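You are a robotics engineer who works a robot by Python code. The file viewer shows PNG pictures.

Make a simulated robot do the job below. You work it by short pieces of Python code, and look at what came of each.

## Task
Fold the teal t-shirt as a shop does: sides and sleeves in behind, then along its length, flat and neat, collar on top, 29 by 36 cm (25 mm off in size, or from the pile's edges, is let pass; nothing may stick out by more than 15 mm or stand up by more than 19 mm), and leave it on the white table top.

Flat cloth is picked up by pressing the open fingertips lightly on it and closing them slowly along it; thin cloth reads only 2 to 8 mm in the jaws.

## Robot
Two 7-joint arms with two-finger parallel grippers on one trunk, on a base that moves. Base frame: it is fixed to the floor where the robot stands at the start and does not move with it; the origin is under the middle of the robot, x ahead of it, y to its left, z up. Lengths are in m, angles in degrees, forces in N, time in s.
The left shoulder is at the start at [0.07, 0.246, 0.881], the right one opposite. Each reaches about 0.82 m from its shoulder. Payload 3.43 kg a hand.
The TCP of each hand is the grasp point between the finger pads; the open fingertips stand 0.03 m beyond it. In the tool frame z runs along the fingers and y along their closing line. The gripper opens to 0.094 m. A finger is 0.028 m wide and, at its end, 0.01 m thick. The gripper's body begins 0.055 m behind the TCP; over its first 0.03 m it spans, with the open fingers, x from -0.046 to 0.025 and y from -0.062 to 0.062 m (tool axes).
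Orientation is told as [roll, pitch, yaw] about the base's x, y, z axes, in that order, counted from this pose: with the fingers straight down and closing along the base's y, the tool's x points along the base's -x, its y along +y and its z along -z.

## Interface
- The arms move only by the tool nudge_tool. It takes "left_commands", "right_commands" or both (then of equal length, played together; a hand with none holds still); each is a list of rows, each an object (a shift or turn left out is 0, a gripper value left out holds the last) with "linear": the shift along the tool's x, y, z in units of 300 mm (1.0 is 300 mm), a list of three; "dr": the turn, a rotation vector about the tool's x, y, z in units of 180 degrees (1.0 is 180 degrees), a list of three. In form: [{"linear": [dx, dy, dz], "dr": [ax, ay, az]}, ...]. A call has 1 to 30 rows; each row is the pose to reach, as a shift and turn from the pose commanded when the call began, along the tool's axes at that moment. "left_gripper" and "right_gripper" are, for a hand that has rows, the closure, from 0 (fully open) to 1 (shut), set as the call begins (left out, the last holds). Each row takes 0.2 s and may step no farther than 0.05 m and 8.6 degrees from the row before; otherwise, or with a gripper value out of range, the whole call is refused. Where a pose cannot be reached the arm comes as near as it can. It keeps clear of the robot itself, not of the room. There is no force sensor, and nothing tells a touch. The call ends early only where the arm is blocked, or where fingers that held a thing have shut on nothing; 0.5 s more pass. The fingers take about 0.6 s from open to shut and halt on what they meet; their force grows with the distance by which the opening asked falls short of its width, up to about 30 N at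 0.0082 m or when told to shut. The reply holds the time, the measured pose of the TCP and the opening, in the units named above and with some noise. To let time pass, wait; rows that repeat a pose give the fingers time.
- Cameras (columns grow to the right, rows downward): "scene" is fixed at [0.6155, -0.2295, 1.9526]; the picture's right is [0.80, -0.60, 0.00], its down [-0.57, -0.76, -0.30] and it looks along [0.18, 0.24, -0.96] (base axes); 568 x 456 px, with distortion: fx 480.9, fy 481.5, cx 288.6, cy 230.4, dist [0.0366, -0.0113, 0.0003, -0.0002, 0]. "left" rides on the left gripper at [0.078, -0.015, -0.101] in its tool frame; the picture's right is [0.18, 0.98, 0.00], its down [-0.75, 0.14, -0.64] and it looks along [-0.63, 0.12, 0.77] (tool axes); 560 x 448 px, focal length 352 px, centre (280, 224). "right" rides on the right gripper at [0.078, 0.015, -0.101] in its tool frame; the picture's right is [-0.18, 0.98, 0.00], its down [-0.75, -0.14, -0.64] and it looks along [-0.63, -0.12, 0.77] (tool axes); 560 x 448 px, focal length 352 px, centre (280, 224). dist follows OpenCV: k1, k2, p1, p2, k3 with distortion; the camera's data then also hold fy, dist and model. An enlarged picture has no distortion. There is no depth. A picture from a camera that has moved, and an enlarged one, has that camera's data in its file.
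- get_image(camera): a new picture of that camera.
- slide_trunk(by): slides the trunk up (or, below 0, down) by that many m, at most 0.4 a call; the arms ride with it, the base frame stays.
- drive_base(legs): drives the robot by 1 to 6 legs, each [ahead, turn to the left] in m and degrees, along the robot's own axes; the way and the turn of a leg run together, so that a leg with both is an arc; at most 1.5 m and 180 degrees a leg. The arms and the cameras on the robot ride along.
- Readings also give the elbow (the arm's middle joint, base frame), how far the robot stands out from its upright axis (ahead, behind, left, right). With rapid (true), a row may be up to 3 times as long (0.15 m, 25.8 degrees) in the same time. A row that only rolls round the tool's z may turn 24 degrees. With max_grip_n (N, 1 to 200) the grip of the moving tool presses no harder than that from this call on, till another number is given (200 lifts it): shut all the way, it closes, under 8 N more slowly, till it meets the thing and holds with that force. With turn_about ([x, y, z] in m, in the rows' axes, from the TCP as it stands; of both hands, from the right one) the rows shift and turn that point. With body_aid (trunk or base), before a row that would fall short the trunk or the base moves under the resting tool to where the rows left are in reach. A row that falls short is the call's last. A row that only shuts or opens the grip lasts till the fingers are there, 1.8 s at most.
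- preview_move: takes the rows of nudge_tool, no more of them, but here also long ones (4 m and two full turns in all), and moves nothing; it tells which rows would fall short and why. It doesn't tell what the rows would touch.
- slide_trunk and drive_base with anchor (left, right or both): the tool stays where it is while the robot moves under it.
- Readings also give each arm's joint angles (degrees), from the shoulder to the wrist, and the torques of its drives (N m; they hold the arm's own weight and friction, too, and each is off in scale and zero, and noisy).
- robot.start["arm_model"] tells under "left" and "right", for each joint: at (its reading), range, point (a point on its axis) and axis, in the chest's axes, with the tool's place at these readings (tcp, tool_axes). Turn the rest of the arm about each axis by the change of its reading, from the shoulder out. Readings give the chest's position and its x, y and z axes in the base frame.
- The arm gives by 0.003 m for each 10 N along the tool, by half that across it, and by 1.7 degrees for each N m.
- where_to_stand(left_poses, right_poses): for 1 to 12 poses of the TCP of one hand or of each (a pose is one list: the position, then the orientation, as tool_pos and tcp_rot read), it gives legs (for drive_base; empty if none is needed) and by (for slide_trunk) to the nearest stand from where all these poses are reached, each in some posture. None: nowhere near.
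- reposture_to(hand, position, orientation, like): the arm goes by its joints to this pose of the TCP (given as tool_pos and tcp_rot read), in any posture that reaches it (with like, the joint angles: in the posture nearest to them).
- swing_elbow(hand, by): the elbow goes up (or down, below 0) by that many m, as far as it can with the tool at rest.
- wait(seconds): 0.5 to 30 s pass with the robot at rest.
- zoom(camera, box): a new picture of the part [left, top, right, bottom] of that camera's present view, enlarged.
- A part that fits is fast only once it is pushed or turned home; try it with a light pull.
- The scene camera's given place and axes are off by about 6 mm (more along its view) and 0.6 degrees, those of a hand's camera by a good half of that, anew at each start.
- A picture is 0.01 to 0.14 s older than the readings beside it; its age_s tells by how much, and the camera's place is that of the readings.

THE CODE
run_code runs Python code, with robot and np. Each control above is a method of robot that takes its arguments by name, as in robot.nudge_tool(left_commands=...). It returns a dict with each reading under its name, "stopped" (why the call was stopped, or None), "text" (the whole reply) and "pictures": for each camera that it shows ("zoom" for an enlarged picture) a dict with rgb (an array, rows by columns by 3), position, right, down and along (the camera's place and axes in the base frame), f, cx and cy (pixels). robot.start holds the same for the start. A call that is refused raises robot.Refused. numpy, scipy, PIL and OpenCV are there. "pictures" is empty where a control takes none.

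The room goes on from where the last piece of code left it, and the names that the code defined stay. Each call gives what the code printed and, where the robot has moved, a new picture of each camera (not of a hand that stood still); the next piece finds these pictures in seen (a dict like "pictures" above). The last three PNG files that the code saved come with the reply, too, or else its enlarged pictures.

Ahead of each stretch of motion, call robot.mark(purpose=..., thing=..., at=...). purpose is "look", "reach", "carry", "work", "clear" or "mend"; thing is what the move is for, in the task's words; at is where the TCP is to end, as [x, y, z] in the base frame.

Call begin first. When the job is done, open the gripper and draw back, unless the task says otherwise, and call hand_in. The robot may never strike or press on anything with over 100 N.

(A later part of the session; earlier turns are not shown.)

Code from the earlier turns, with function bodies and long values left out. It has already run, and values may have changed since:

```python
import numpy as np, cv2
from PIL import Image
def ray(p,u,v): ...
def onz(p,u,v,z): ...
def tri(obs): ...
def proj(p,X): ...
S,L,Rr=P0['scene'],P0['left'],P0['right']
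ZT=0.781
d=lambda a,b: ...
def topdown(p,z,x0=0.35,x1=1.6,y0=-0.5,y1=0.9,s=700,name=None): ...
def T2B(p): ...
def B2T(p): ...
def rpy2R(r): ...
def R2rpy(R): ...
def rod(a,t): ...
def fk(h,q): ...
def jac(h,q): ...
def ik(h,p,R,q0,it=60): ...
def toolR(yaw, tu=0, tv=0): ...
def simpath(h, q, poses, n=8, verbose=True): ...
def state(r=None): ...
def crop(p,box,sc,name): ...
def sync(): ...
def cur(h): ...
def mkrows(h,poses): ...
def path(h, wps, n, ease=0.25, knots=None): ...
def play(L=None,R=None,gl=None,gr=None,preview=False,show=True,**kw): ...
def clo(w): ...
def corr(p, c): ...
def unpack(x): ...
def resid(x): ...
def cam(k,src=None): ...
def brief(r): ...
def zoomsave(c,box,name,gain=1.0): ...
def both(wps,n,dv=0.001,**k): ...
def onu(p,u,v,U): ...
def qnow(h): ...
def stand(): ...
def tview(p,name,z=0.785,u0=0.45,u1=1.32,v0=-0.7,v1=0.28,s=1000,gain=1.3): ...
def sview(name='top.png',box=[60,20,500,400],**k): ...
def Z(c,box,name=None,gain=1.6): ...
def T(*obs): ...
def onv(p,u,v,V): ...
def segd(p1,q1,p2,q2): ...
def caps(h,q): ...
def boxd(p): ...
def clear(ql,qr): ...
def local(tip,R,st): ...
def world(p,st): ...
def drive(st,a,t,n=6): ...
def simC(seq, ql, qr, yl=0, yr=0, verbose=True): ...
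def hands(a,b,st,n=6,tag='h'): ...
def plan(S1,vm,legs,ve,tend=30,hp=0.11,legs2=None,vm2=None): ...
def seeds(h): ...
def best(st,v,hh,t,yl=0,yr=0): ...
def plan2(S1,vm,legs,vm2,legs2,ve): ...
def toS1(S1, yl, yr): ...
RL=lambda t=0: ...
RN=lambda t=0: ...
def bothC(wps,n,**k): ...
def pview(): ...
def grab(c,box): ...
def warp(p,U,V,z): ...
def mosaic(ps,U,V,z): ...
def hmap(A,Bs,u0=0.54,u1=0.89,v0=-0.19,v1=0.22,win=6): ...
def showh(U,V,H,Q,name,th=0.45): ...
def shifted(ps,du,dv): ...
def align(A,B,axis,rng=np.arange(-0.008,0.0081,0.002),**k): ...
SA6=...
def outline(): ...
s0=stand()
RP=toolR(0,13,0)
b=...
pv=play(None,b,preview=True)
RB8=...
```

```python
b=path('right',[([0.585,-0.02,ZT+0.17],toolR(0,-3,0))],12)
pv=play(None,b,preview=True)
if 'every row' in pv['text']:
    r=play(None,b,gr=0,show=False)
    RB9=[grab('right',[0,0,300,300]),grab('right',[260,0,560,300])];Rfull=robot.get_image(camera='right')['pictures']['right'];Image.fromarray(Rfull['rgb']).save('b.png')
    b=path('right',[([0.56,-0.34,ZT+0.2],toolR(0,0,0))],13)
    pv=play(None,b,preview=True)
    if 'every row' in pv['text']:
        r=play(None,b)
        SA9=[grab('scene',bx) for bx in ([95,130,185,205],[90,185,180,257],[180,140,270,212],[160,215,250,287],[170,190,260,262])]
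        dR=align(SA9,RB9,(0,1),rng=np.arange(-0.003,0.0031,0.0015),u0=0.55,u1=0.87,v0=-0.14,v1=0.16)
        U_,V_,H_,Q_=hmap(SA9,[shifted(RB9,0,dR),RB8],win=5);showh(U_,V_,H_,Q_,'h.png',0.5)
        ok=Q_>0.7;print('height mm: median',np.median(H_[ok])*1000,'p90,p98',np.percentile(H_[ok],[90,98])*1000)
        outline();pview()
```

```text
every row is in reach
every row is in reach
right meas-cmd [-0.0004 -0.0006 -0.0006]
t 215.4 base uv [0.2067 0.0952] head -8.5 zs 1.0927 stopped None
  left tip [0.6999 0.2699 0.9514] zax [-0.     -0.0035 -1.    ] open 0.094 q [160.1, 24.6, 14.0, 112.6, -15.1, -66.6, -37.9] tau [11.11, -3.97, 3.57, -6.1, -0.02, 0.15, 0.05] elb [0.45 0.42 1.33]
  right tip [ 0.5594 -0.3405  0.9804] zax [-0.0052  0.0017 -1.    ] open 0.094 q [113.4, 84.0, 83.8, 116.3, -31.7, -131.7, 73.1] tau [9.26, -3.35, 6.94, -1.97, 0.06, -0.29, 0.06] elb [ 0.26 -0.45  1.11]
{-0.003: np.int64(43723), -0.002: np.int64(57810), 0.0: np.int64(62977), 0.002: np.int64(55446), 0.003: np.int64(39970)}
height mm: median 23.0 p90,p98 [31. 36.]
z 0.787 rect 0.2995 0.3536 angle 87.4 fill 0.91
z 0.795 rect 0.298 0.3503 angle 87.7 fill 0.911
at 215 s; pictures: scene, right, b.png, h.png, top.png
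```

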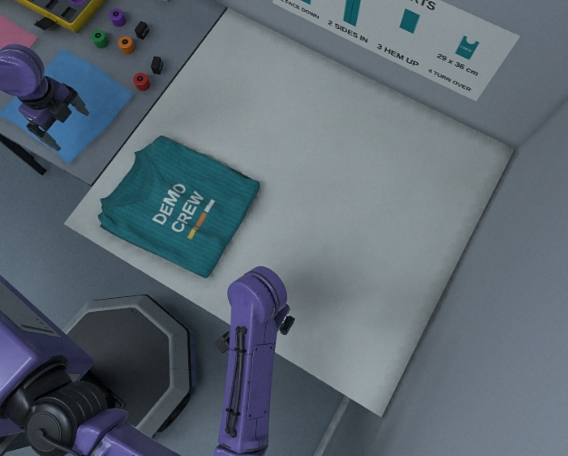

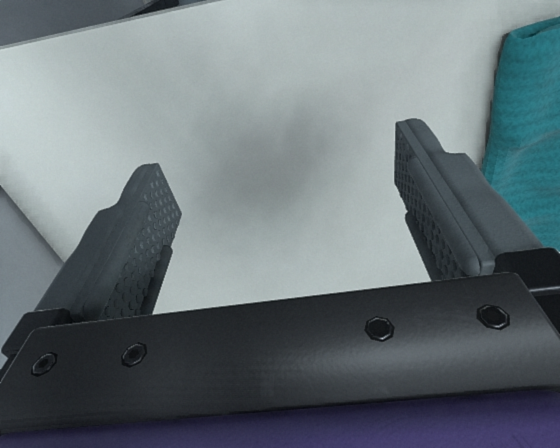

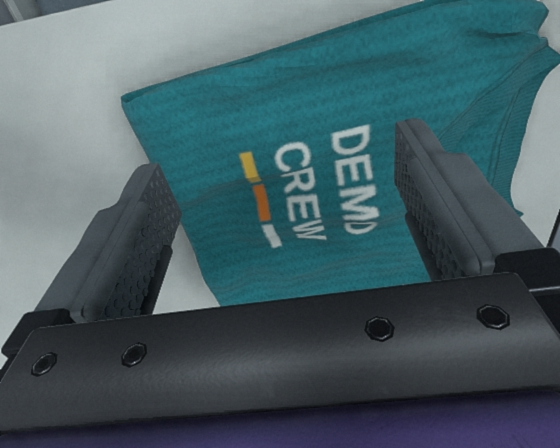

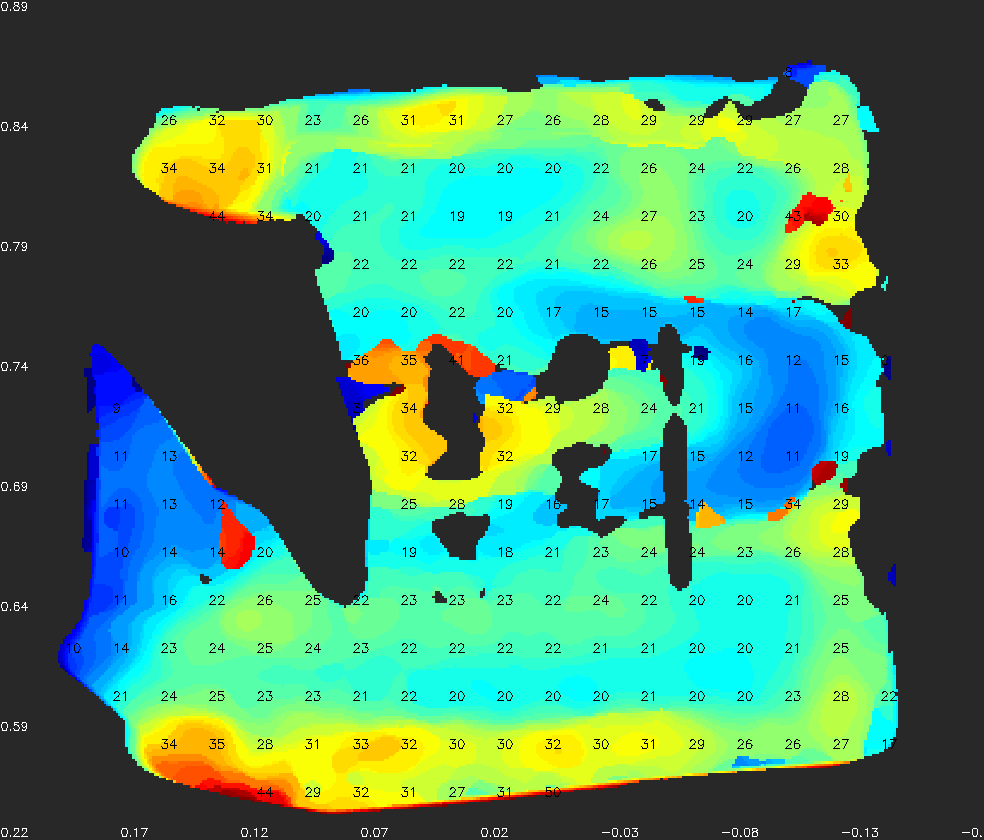

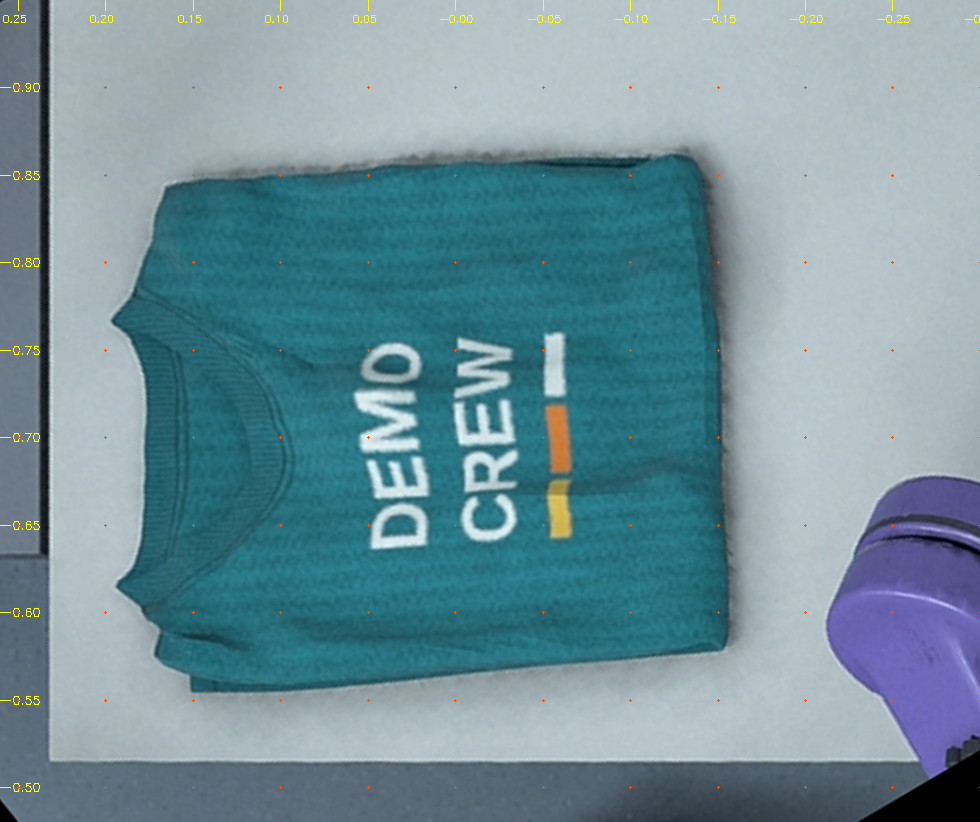

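```python
Image.fromarray(np.clip(RB9[1]['rgb']*1.5,0,255).astype(np.uint8)).resize((int(RB9[1]['rgb'].shape[1]*1.6),int(RB9[1]['rgb'].shape[0]*1.6)),Image.LANCZOS).save('b.png')
zs_=Z('scene',[88,195,138,245],'c.png',1.6)
now=robot.get_image(camera='scene')['pictures']['scene']['rgb']
Image.fromarray(np.hstack([S['rgb'][:190,:200],now[:190,:200]])).resize((1000,475),Image.LANCZOS).save('a.png')
U2,V2,H2,Q2=hmap([zs_],[RB9],u0=0.555,u1=0.61,v0=0.09,v1=0.19,win=3)
for i in range(0,H2.shape[0],5): print('%.3f'%U2[i,0],' '.join('%3d'%round(H2[i,j]*1000) if Q2[i,j]>0.75 else '  .' for j in range(0,H2.shape[1],7)))
```

```text
0.610   .  11   .   .  18  20  20  21  23  23  22  22  21  22  23
0.605   .  13  16  22  20  22  23  23  23  23  23  22  23  22  23
0.600   .   .  17  21  24  23  24  25  25  23  23  23  25  23  23
0.595   .   .   .  21  25  27  28  28  27  25  23  23  26  26  28
0.590   .   .   .   .  27  30  34   .   .  31  23  24  26  26  28
0.585   .   .   .   .  27  32  35  37  35  34  26  28  28  28  28
0.580   .   .   .   .  29  35  35  36  35  35  31  29  29  29  28
0.575   .   .   .   .  30  37  38  39  39  35  31  29  33  31  35
0.570   .   .   .   .   .  38  40  39  40  36  36  31  33  33  35
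0.565   .   .   .   .   .   .   .  39  43  40  43  34  36  32  26
0.560   .   .   .   .   .   .   .   .   .  49  45  40  42  35  35
at 215 s; pictures: b.png, c.png, a.png
```

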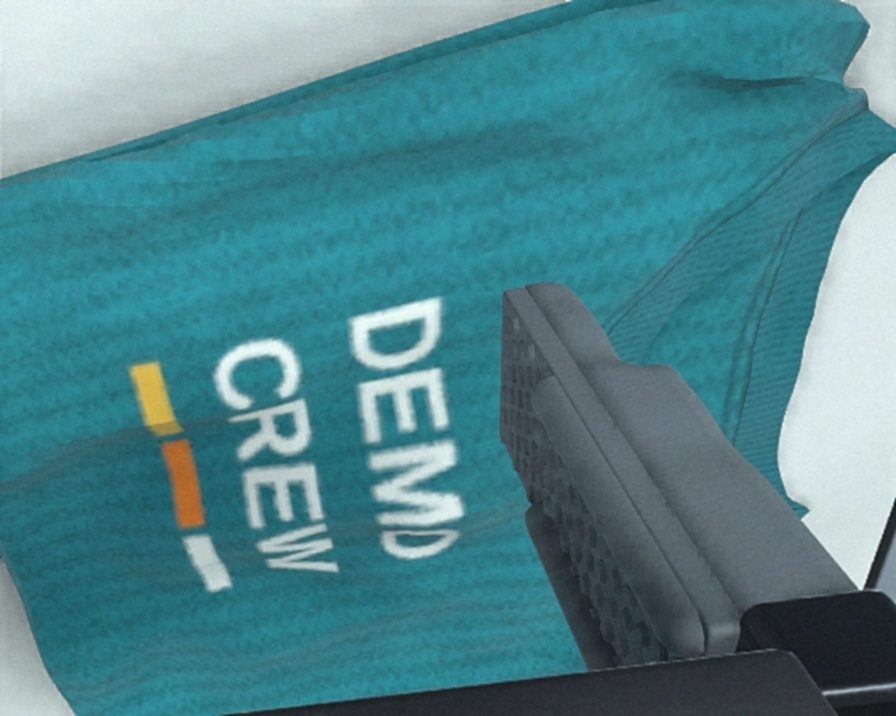

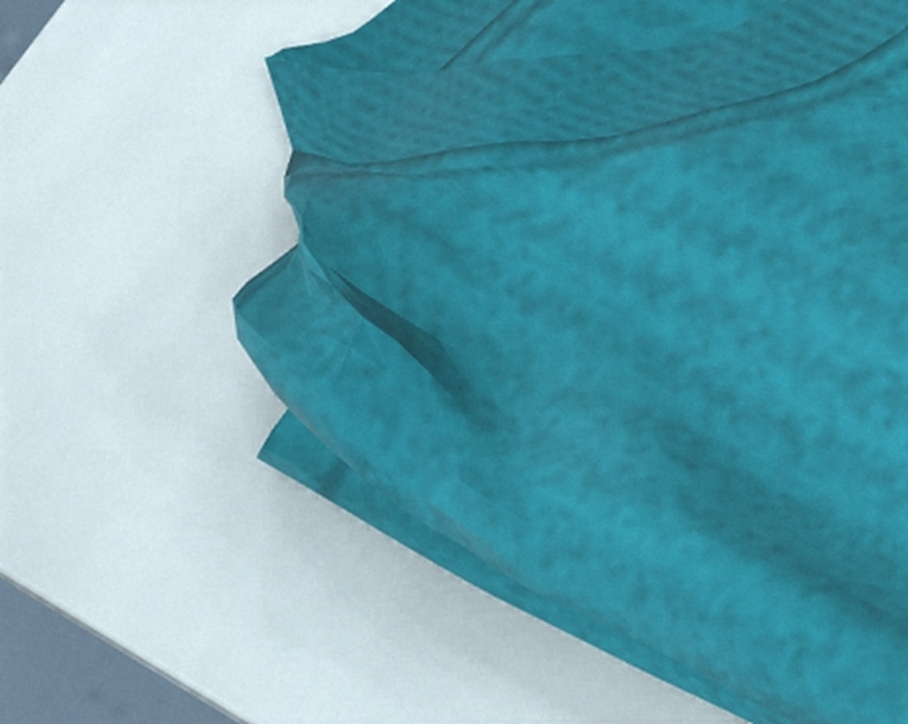

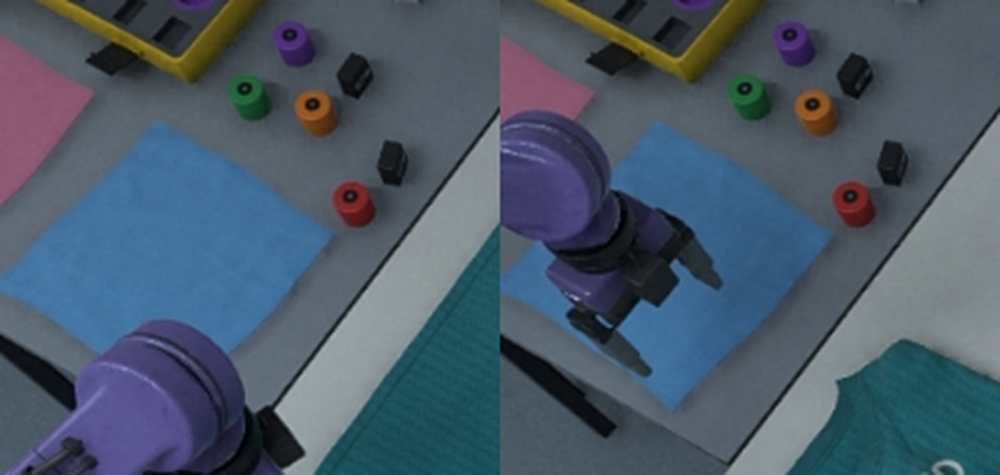

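```python
robot.mark(purpose='work',thing='teal t-shirt: press the near shoulder corner flat',at=list(T2B([0.579,0.139,ZT+0.038])))
s0=stand();RQ=toolR(-90)
simpath('left',qnow('left'),[([0.579,0.139,ZT+0.06],RQ,s0),([0.579,0.139,ZT+0.006],RQ,s0)])
a=path('left',[([0.58,0.139,ZT+0.062],RQ),([0.58,0.139,ZT+0.042],RQ),([0.579,0.139,0.7875],RQ)],19,ease=0.25,knots=np.array([0,0.56,0.68,1]))
pv=play(a,None,preview=True)
if 'every row' in pv['text']:
    r=play(a+[a[-1]]*5,None,gl=clo(0.004),show=False);brief(r)
    robot.mark(purpose='clear',thing='teal t-shirt',at=list(T2B([0.6,0.25,ZT+0.18])))
    a=path('left',[([0.579,0.141,ZT+0.06],RQ),([0.60,0.25,ZT+0.15],RQ)],11)
    r=play(a[:4],None,show=False) if False else None
    r=play(a,None)
    r=play([cur('left')]*3,None,gl=0,show=False) if False else r
    LB10=[grab('left',[130,40,420,300])];zs_=grab('scene',[88,185,148,245])
    SA10=[grab('scene',bx) for bx in ([95,130,185,205],[90,185,180,257],[180,140,270,212],[160,215,250,287])]
    dL=align(SA10,LB10,(1,0),rng=np.arange(-0.0015,0.0046,0.0015),u0=0.55,u1=0.72,v0=0.03,v1=0.2)
    U_,V_,H_,Q_=hmap(SA10,[shifted(LB10,dL,0)],win=4);showh(U_,V_,H_,Q_,'h.png',0.55)
    outline();pview();tview(zs_,'a.png',z=0.787,u0=0.53,u1=0.65,v0=0.07,v1=0.22,s=6000)
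```

```text
left [0.58 0.14 0.84] err 0.000/0.000 [152.   2.  29. 129. -21. -35. -21.] elbow [0.47 0.3  1.34] vmin 0.30
left [0.58 0.14 0.79] err 0.000/0.000 [144.  -5.  26. 127. -26. -25. -21.] elbow [0.5  0.26 1.31] vmin 0.26
every row is in reach
220.3  | left cmdz 0.7875 dz 1.9 tau 9.2 -2.4 0.10 op 0.0041 | right cmdz 0.9810 dz -0.6 tau 8.9 -1.5 -0.17 op 0.094
left meas-cmd [ 0.0001 -0.     -0.    ]
t 223.1 base uv [0.2067 0.0952] head -8.5 zs 1.093 stopped None
  left tip [0.6001 0.25   0.931 ] zax [-0.0017  0.0017 -1.    ] open 0.0041 q [169.5, 29.9, 16.8, 133.9, -25.0, -61.1, -23.3] tau [7.59, -3.68, 3.57, -5.22, -0.02, 0.05, 0.07] elb [0.41 0.45 1.34]
  right tip [ 0.5595 -0.3407  0.9803] zax [-0.0052  0.0018 -1.    ] open 0.094 q [113.4, 84.0, 83.8, 116.4, -31.8, -131.7, 73.2] tau [8.5, -3.78, 7.77, -1.81, 0.08, -0.22, 0.1] elb [ 0.26 -0.45  1.11]
{-0.002: np.int64(880), 0.0: np.int64(1912), 0.002: np.int64(3895), 0.003: np.int64(3512), 0.005: np.int64(1710)}
z 0.787 rect 0.2996 0.3534 angle 87.5 fill 0.911
z 0.795 rect 0.298 0.3503 angle 87.7 fill 0.912
at 223 s; pictures: scene, left, h.png, top.png, a.png
```

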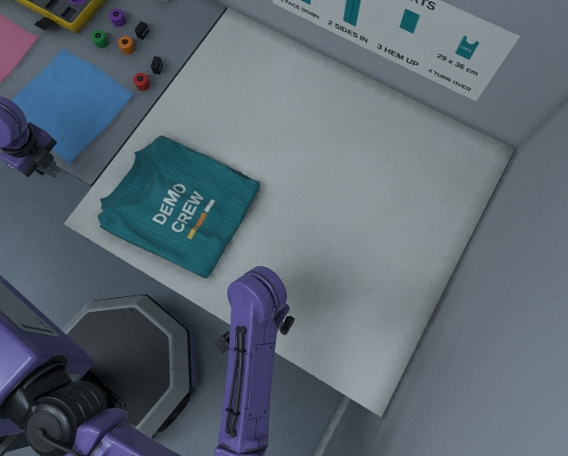

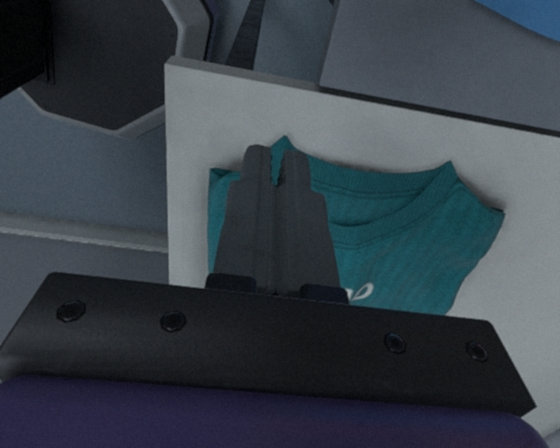

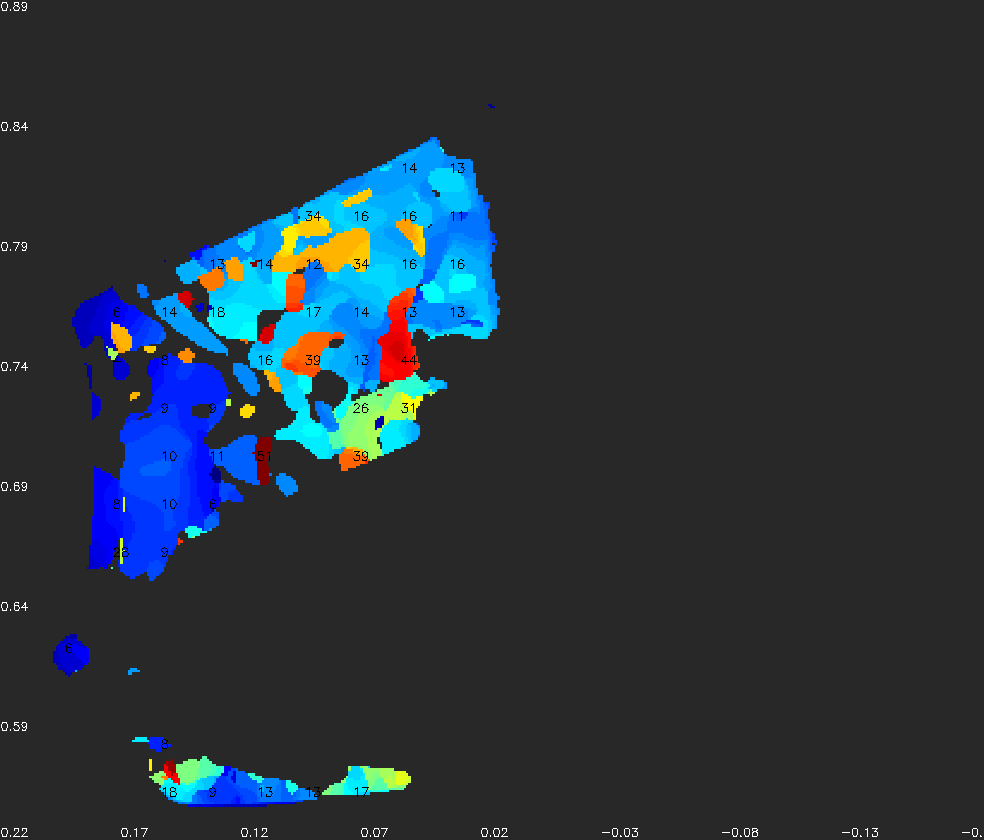

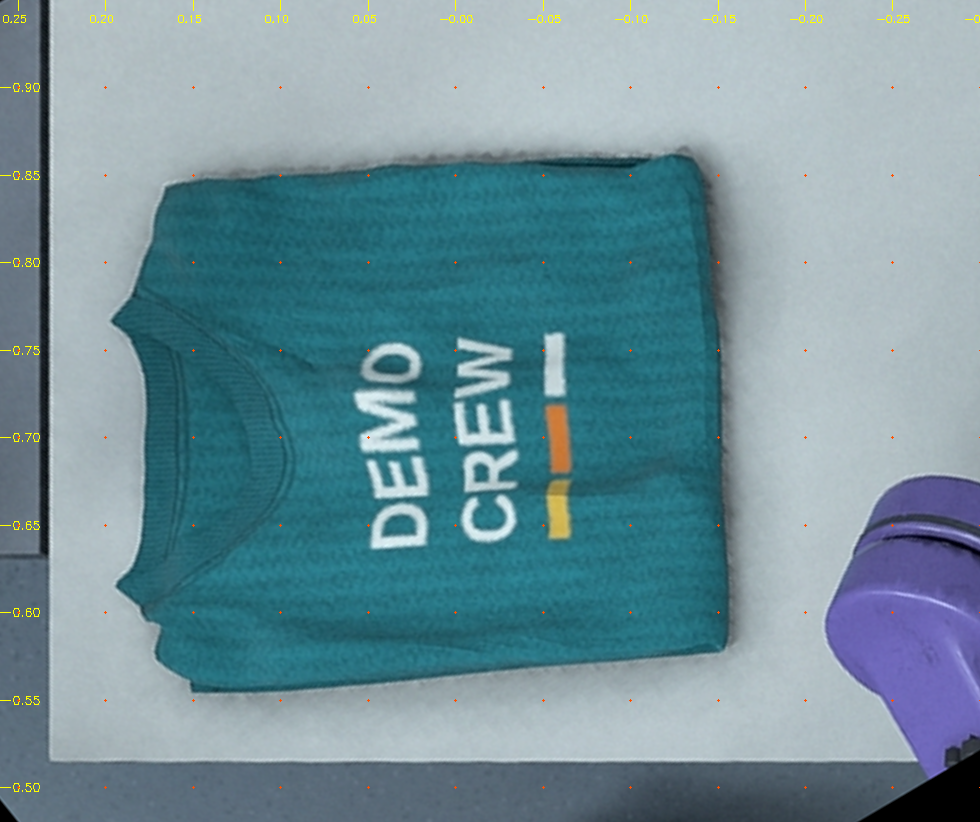

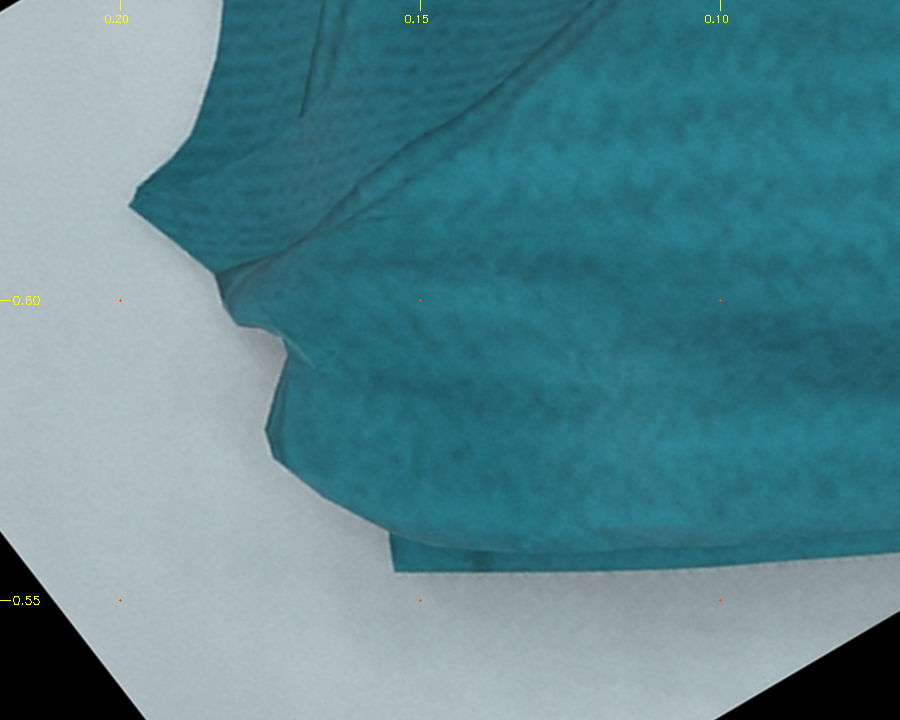

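```python
robot.mark(purpose='clear',thing='teal t-shirt',at=list(T2B([0.63,0.30,ZT+0.2])))
a=path('left',[([0.64,0.30,ZT+0.17],RQ)],5)
r=play(a,None,gl=0)
outline();zoomsave('scene',[85,120,275,292],'c.png',1.4);
```

```text
left meas-cmd [ 0.0002 -0.0001 -0.0001]
t 224.6 base uv [0.2067 0.0952] head -8.5 zs 1.0929 stopped None
  left tip [0.6402 0.2999 0.9509] zax [-0.0017  0.     -1.    ] open 0.094 q [169.4, 42.9, 14.2, 126.5, -29.4, -75.6, -22.7] tau [7.88, -5.63, 4.91, -4.7, -0.08, 0.05, 0.01] elb [0.41 0.51 1.3 ]
  right tip [ 0.5599 -0.34    0.9806] zax [-0.0052  0.0018 -1.    ] open 0.094 q [113.4, 83.9, 83.8, 116.3, -31.7, -131.7, 73.2] tau [8.66, -4.36, 7.57, -1.38, 0.11, -0.25, 0.08] elb [ 0.26 -0.45  1.11]
z 0.787 rect 0.2996 0.3534 angle 87.4 fill 0.911
z 0.795 rect 0.298 0.3503 angle 87.7 fill 0.912
at 225 s; pictures: scene, left, c.png
```

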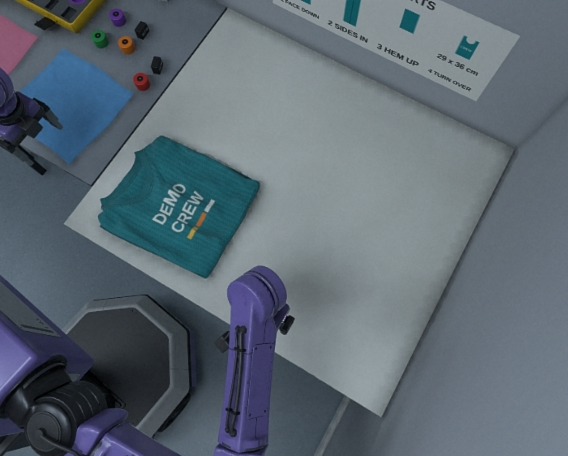

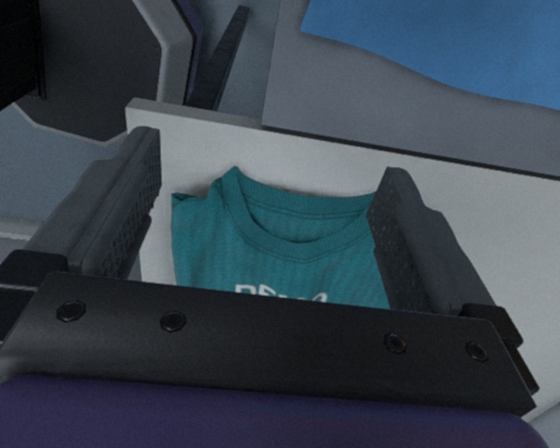

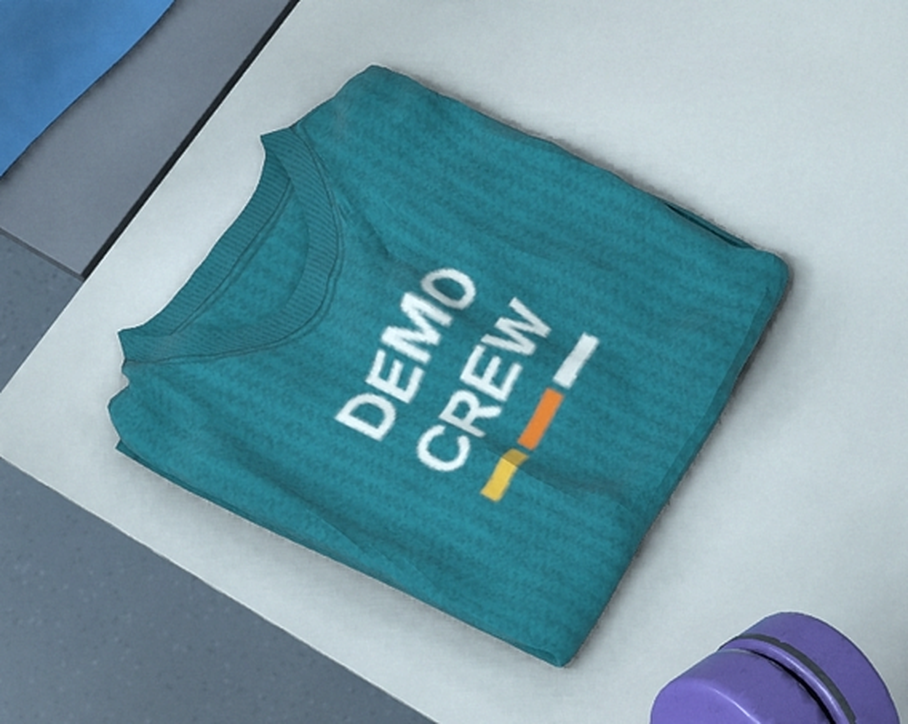

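Request:
hand_in()

```text
Handed in.
```

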